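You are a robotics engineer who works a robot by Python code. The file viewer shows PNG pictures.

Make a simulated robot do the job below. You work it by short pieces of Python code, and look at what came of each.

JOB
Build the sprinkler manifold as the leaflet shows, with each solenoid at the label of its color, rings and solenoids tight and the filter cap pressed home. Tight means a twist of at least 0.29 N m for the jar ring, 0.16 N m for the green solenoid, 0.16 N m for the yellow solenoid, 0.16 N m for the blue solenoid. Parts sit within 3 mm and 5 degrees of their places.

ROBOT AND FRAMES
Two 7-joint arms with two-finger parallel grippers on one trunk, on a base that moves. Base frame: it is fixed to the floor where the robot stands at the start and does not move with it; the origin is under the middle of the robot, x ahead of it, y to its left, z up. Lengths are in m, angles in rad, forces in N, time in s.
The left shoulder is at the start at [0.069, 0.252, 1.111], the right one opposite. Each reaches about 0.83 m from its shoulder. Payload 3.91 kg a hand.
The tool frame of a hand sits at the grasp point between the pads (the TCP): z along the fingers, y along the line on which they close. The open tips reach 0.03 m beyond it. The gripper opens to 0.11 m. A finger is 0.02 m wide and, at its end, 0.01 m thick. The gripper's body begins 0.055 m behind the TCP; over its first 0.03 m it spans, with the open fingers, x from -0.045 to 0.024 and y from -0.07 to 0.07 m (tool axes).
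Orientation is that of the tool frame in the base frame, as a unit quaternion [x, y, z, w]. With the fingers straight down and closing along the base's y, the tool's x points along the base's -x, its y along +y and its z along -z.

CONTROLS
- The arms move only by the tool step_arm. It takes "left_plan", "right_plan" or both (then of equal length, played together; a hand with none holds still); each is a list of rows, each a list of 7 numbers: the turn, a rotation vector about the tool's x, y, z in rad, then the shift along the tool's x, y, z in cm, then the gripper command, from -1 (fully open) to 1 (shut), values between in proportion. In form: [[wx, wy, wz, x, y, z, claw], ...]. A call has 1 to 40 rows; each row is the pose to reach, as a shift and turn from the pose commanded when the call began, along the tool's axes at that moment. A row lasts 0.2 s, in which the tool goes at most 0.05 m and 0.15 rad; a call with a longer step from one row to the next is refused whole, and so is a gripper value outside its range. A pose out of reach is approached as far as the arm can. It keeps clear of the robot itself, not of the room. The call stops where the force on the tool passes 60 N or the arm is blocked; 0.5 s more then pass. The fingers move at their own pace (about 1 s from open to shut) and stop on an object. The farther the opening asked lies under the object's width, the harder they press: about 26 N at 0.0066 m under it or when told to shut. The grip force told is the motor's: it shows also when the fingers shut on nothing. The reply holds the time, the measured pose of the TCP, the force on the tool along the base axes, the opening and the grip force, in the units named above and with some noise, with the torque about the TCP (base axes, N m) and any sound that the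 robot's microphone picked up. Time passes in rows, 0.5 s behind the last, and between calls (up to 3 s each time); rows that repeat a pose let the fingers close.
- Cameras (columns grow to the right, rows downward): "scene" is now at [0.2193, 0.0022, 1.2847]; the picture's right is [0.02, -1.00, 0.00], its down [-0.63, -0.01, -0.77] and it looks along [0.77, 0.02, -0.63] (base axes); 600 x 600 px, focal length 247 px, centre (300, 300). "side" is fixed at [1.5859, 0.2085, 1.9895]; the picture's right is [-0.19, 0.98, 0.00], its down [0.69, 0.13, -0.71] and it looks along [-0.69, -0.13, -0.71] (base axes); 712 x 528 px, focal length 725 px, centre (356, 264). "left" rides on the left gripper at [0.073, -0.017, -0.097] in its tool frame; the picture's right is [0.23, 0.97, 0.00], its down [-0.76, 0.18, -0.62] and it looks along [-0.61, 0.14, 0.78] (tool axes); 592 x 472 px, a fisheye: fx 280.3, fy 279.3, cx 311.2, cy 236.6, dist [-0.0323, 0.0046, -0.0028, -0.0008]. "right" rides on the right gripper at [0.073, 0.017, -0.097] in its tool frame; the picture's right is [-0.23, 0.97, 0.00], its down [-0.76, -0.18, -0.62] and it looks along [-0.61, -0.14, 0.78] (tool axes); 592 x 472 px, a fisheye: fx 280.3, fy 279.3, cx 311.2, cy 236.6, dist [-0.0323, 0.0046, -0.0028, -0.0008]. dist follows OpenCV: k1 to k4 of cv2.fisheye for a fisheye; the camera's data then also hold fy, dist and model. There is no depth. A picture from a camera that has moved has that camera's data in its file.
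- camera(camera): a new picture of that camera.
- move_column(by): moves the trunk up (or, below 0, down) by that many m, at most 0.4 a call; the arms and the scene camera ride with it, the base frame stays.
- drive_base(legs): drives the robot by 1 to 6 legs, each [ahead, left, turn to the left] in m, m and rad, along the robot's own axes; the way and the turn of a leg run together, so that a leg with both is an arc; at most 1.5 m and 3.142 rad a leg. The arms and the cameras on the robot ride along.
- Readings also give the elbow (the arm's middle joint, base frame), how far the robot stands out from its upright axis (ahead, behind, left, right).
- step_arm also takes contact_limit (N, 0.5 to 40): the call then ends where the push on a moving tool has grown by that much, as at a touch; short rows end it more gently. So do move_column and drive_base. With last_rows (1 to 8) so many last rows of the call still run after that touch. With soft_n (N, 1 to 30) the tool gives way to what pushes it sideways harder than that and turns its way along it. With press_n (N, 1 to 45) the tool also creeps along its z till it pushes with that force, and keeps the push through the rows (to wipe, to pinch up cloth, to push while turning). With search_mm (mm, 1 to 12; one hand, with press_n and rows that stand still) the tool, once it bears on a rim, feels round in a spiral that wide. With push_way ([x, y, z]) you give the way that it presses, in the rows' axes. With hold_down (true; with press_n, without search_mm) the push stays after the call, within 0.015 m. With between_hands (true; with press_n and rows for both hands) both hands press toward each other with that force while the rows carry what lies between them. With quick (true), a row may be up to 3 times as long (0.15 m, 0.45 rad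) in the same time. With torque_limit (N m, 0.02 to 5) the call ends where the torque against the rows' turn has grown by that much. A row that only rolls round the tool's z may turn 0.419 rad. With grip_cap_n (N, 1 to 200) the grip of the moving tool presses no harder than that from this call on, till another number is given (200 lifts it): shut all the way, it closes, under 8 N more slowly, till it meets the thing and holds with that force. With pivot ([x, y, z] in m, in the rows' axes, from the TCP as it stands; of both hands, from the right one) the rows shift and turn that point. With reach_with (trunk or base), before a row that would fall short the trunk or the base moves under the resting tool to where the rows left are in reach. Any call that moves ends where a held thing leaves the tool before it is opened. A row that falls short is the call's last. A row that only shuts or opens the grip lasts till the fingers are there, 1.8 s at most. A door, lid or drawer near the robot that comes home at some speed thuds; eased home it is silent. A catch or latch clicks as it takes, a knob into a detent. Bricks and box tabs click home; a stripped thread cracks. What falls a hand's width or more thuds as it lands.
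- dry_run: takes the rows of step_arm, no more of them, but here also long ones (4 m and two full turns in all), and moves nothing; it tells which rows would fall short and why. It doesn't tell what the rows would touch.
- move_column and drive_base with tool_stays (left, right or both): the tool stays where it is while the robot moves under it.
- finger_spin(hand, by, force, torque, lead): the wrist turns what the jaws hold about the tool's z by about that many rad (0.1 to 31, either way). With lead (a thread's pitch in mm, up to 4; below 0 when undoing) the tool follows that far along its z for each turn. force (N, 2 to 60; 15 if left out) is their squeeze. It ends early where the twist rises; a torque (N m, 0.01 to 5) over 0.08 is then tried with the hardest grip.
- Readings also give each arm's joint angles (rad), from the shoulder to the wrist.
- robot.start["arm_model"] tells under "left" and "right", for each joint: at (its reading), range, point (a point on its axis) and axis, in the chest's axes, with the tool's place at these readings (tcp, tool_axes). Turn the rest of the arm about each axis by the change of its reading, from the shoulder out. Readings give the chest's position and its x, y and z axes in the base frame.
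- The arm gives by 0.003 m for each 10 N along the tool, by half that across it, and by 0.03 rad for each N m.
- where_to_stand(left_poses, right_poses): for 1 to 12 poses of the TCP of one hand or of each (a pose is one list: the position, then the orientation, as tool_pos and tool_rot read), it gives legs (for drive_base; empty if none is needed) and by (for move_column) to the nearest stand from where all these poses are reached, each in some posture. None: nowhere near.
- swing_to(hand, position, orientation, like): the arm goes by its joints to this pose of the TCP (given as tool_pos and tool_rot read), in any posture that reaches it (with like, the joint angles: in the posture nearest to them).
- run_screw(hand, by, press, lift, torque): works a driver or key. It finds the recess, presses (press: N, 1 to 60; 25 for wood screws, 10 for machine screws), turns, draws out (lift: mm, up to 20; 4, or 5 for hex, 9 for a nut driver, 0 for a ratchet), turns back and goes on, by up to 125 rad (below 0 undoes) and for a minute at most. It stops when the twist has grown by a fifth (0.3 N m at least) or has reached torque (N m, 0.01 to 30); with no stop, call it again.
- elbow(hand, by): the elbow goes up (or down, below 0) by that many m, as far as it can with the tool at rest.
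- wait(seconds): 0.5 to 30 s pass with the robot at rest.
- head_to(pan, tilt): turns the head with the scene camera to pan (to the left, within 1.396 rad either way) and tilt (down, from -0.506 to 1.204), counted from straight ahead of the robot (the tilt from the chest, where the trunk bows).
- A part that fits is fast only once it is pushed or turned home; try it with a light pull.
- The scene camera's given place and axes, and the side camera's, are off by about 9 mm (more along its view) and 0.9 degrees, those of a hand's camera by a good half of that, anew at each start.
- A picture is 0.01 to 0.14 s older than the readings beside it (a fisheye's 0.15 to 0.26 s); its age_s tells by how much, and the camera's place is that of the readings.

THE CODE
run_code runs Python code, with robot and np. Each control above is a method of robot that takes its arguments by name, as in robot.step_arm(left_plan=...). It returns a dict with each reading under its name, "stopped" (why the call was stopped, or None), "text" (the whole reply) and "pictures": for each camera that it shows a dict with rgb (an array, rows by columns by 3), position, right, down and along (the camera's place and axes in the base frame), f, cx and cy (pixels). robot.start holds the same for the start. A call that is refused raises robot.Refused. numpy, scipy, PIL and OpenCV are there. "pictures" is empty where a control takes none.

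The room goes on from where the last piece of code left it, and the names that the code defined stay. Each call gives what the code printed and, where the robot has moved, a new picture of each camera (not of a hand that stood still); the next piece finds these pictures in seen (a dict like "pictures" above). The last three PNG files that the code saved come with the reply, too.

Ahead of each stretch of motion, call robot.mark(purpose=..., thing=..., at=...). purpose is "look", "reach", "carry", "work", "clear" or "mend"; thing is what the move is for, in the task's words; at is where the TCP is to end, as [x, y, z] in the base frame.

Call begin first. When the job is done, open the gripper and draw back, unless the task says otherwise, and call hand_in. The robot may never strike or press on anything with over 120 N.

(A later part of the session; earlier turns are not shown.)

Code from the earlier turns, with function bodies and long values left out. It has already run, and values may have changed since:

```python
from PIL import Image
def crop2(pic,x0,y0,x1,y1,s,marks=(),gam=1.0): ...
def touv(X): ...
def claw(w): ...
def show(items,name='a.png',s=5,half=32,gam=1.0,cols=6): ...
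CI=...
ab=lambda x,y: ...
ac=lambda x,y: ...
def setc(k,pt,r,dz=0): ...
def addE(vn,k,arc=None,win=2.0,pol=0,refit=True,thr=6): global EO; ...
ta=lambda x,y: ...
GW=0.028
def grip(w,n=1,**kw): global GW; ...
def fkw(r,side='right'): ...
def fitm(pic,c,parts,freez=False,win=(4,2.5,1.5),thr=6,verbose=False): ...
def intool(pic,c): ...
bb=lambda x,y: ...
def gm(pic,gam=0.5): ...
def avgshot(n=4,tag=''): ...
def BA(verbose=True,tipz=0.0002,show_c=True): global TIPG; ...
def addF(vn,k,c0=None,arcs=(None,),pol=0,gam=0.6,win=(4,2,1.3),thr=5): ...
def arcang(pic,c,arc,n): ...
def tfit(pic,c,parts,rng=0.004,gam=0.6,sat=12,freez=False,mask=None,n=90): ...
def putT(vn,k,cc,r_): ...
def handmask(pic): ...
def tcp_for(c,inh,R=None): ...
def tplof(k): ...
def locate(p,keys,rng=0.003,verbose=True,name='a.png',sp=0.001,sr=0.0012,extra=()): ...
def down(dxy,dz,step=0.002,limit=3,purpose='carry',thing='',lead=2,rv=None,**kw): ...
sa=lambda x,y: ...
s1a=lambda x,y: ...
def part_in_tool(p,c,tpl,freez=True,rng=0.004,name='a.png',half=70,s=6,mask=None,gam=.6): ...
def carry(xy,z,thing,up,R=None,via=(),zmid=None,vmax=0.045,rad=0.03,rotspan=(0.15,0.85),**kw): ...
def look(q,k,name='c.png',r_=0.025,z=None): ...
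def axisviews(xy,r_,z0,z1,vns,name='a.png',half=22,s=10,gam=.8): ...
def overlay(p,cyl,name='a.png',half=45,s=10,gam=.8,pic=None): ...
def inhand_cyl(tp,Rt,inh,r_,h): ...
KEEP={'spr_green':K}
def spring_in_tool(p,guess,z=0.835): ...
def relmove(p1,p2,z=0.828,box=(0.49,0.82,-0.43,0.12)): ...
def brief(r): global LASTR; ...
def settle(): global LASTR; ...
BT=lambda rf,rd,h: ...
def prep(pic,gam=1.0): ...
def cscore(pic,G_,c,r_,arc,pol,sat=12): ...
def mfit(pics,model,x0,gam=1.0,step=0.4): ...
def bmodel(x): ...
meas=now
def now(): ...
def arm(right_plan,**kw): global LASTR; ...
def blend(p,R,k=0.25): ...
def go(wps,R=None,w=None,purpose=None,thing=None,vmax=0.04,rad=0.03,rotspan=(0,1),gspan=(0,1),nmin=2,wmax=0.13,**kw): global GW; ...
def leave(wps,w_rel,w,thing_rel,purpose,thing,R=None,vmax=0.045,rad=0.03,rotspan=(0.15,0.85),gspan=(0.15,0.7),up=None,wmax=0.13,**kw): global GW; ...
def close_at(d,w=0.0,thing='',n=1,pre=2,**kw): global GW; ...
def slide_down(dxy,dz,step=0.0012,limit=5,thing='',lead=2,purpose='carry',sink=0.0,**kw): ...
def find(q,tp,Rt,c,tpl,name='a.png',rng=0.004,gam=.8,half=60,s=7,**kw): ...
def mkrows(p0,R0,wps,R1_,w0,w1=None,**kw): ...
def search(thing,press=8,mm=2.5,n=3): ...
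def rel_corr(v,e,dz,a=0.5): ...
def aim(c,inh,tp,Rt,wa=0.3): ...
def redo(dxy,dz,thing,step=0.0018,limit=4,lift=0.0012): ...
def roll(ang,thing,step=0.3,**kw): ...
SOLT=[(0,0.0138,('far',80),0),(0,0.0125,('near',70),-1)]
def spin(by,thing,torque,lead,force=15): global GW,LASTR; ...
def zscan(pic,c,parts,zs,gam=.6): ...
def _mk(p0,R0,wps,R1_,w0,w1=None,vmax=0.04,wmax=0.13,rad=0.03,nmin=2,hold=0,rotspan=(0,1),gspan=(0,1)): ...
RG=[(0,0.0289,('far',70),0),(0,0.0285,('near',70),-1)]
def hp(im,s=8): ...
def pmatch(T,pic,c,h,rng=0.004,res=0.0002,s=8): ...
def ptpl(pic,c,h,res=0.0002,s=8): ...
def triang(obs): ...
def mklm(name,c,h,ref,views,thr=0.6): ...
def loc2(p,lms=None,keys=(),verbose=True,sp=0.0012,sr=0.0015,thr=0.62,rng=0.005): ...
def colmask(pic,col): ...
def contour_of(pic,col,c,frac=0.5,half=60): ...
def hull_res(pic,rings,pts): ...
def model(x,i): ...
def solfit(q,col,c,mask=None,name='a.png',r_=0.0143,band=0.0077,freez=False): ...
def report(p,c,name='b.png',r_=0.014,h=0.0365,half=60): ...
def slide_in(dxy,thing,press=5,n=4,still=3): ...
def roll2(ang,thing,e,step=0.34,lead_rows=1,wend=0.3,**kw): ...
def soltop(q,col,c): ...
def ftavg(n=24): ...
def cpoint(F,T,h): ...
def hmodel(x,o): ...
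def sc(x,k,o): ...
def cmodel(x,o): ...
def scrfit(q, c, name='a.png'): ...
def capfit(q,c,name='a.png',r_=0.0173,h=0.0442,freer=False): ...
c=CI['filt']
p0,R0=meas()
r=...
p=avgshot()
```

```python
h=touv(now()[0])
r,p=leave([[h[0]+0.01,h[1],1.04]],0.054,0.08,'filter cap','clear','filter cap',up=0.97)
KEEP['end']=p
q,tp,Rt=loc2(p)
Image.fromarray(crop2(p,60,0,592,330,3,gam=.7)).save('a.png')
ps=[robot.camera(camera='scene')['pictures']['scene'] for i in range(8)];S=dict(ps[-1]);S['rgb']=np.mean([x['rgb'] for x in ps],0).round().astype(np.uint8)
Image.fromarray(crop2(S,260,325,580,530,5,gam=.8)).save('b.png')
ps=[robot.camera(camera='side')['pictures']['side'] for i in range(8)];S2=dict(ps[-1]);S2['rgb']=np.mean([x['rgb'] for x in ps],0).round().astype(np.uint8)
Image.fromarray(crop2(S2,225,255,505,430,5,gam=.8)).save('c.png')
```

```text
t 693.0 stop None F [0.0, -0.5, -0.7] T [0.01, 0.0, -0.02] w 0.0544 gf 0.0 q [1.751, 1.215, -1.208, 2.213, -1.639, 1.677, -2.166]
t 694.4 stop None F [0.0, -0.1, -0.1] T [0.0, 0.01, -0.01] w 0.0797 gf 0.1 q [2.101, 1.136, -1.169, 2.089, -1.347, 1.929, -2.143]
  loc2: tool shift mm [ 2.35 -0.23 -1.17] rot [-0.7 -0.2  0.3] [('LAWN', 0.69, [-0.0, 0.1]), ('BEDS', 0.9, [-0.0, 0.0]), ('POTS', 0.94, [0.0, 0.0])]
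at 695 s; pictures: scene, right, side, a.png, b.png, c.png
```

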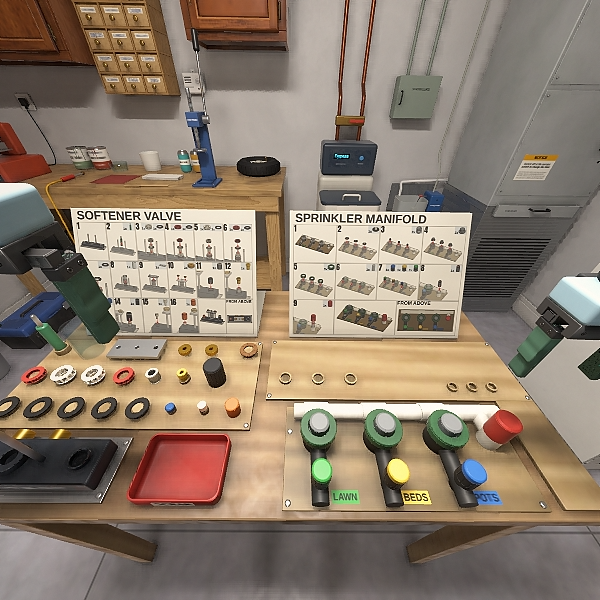

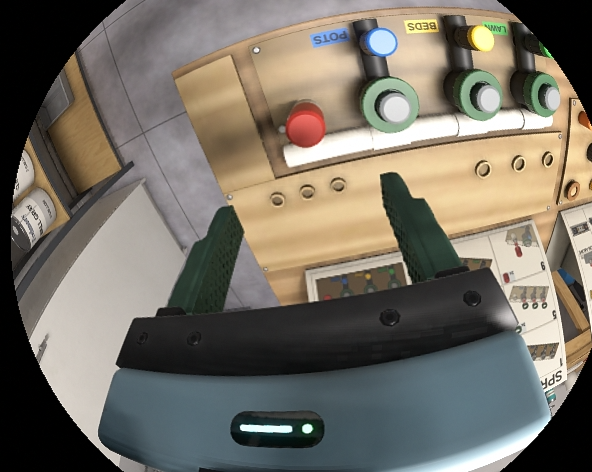

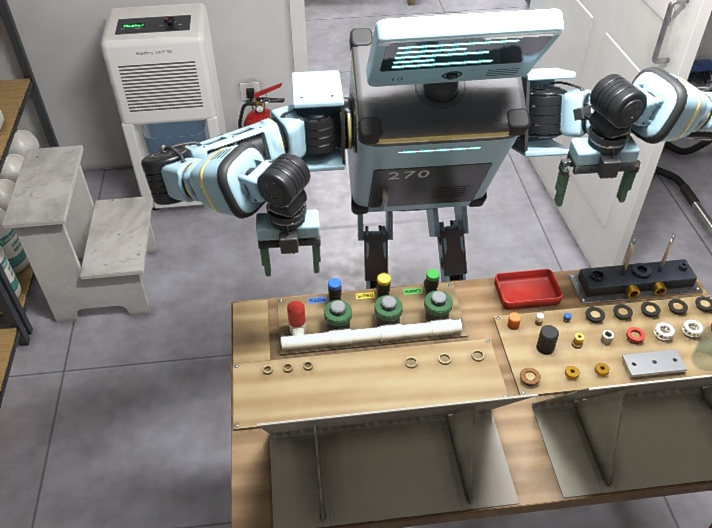

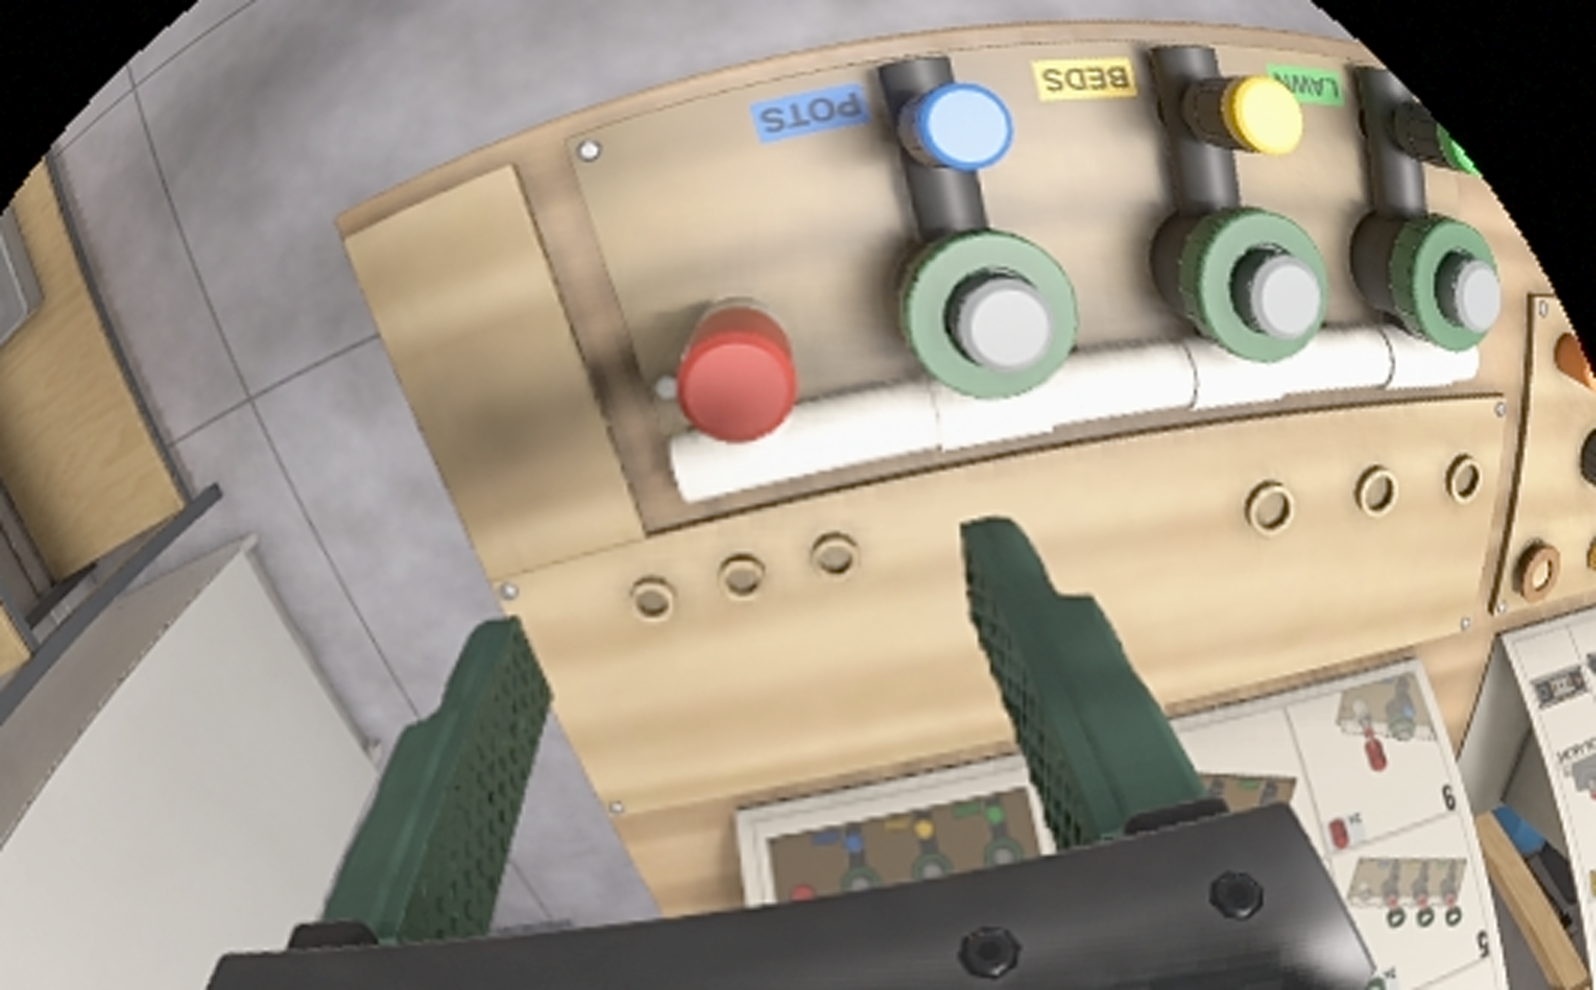

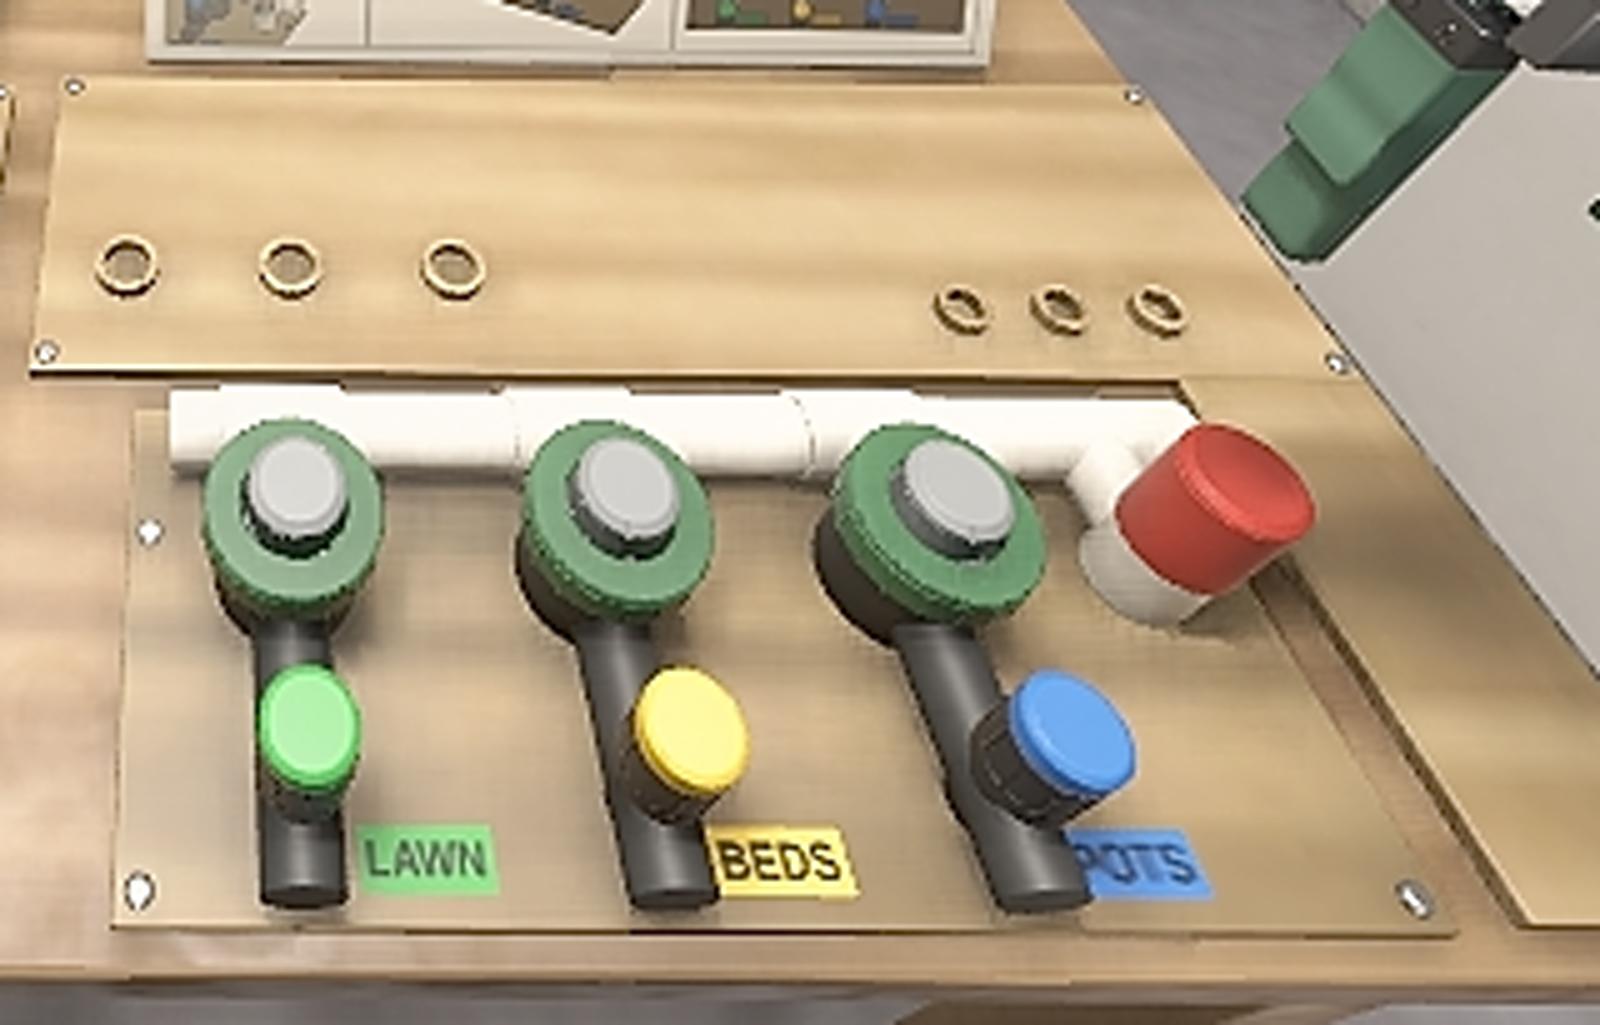

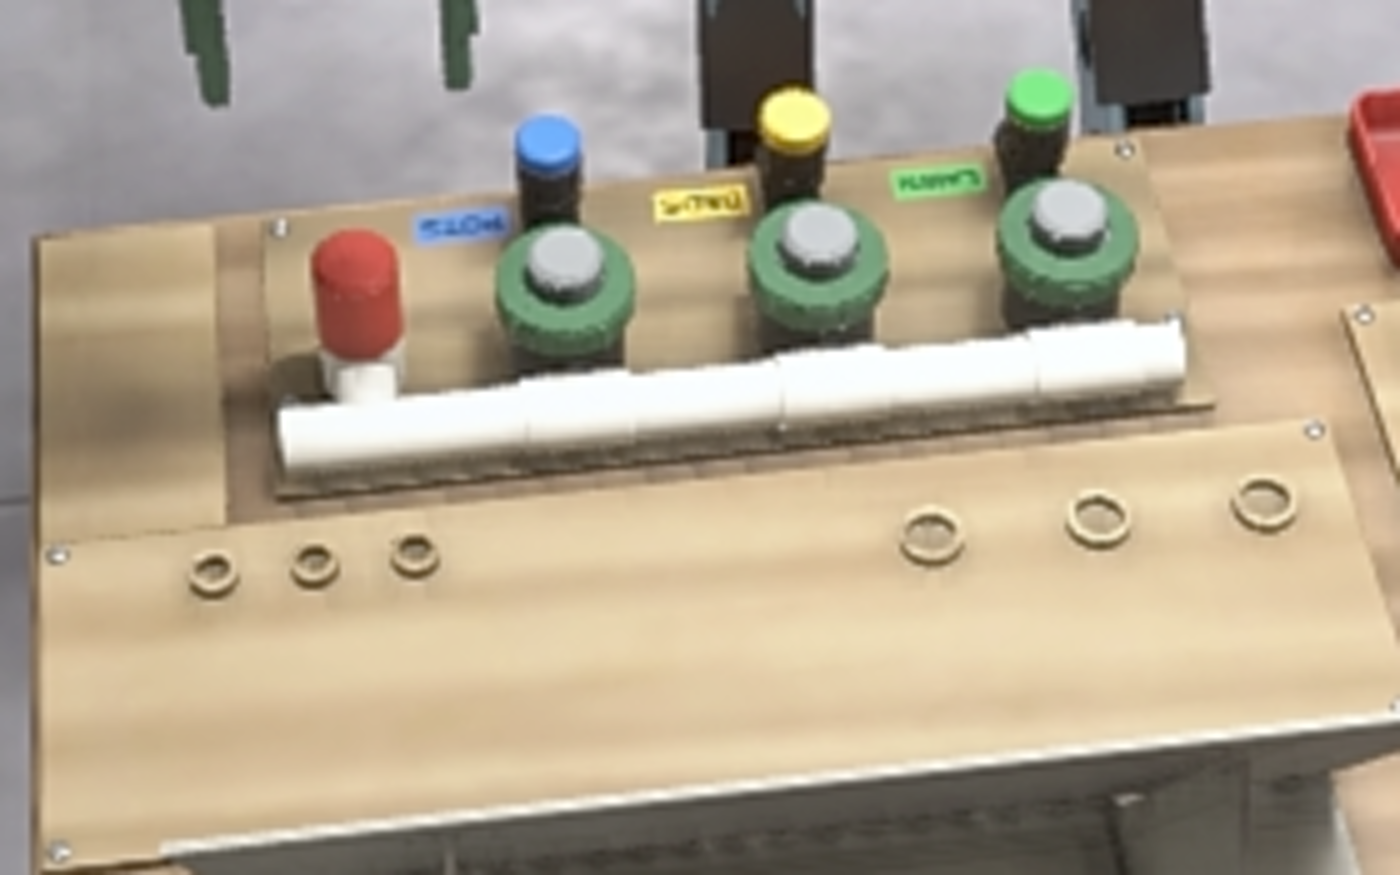

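```python
its=[]
for nm,col,k in (('blue','b','p_blue'),('yellow','y','p_yel')):
    print(nm,solfit(q,col,[*CI[k][:2],0.889],r_=0.0140,name=None)-np.r_[CI[k][:2],0])
for k in ('r_blue','r_yel','r_green'):
    cc,it,sc_=tfit(q,CI[k][:3],RG,rng=0.003);print(k,np.round((cc-CI[k][:3])*1e3,2));its.append(it)
cc=capfit(q,[*CI['filt'][:2],0.8965],r_=0.0176,name=None);print('cap',np.round((cc[:2]-CI['filt'][:2])*1e3,2))
show(its,name='a.png',half=40,s=5,gam=.7)
S0=robot.start['pictures']['side']
Image.fromarray(np.vstack([crop2(S0,200,230,712,520,2.5,gam=.8),crop2(S2,200,230,712,520,2.5,gam=.8)])).save('b.png')
```

```text
blue [-0.0004  0.0014  0.889 ]
yellow [-0.0157 -0.0241  0.889 ]
r_blue [-0.32  0.47  0.  ]
r_yel [-0.5   0.91  0.  ]
r_green [-0.62  0.32  0.  ]
   r 0.0176
cap [-0.01  0.4 ]
at 695 s; pictures: a.png, b.png
```

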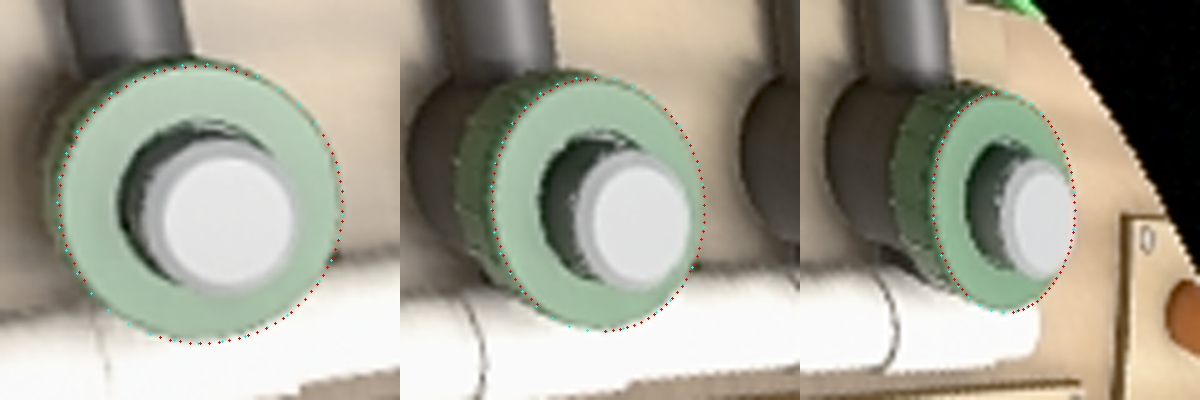

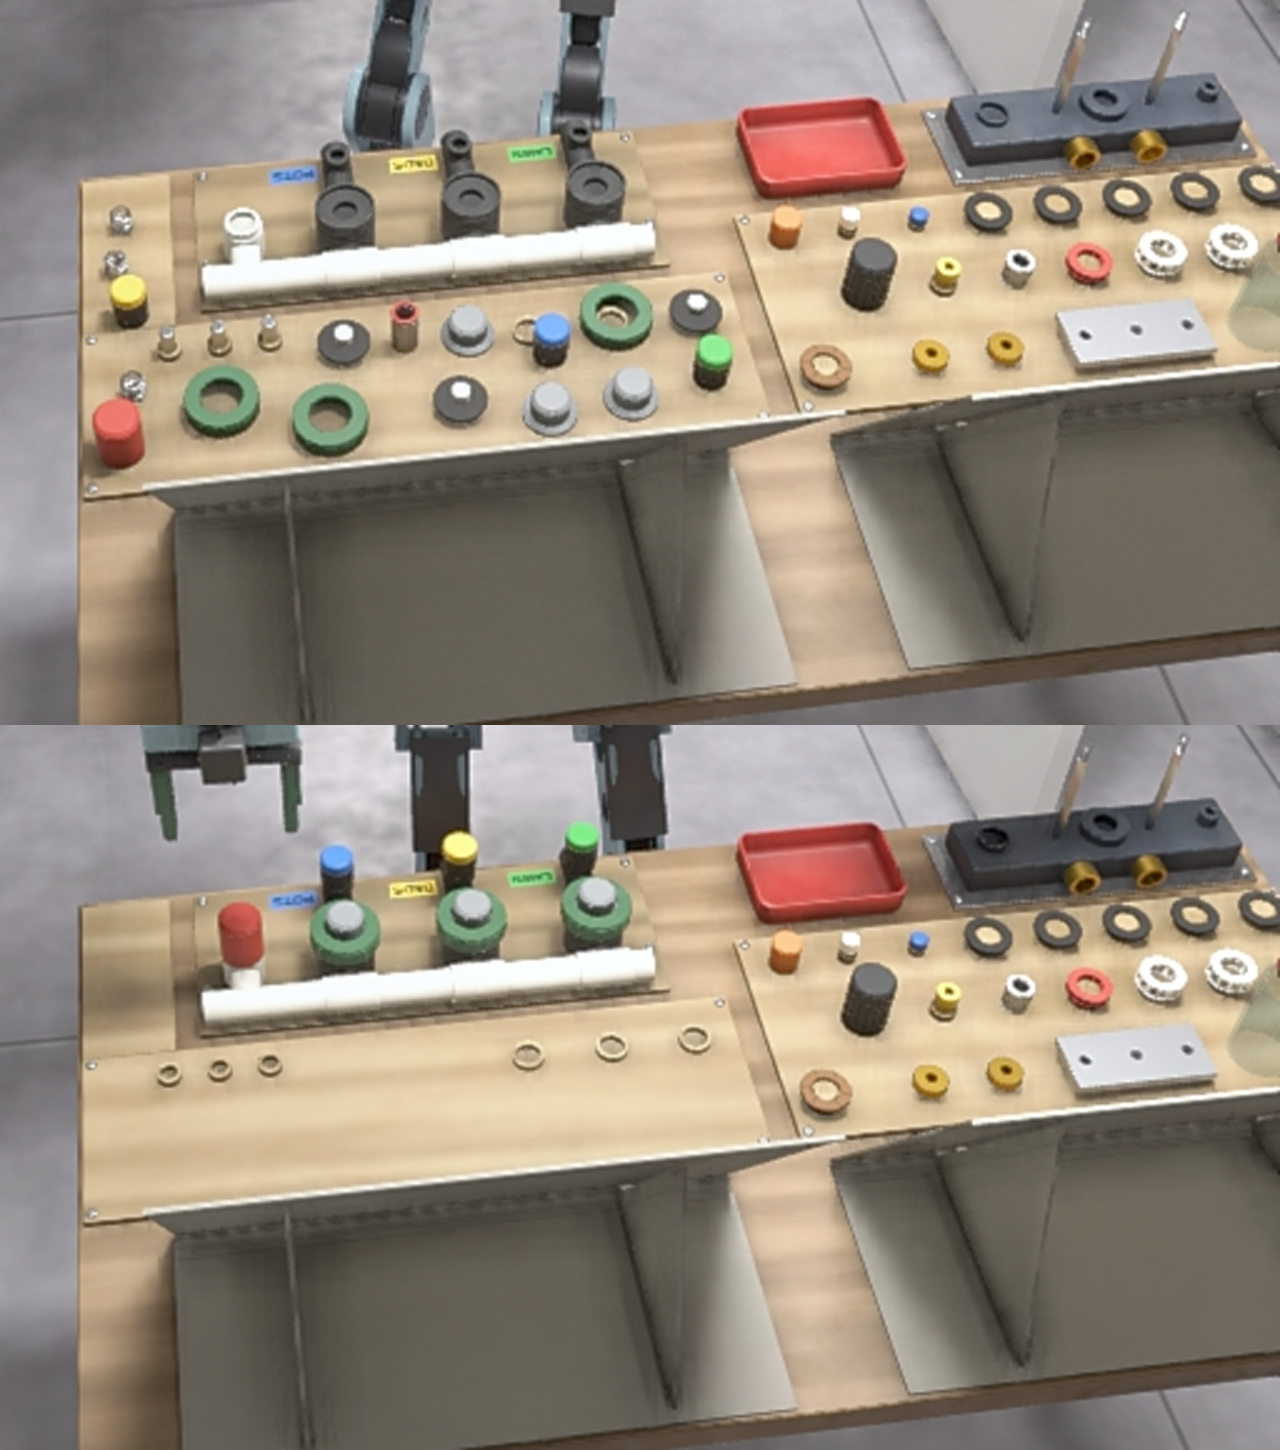

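```python
show([(q,[(np.r_[CI[k][:2],0.8885],0.014),(np.r_[CI[k][:2],0.8525],0.014)],None) for k in ('p_blue','p_yel')],name='a.png',half=36,s=9,gam=1.0)
cc,it,sc_=tfit(q,np.r_[CI['p_yel'][:2],0.889],SOLT,rng=0.003);print(np.round((cc[:2]-CI['p_yel'][:2])*1e3,2))
```

```text
[-0.18 -0.27]
at 695 s; pictures: a.png
```

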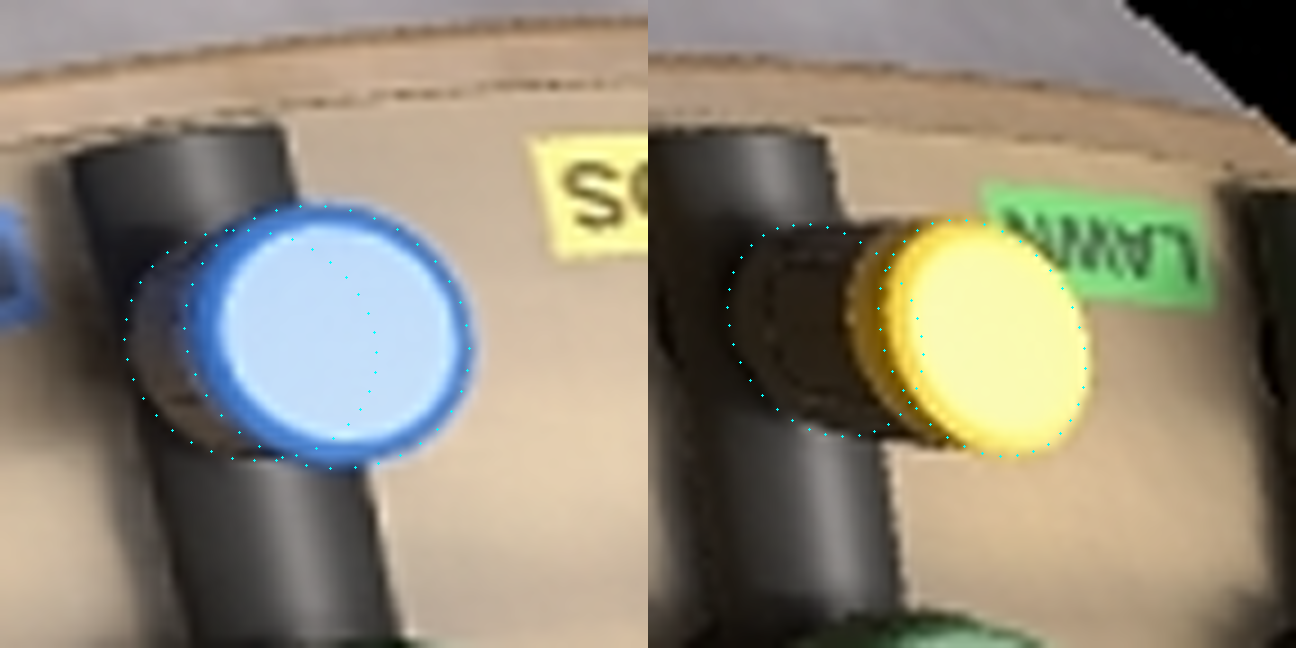

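Request:
hand_in()

```text
Handed in.
```

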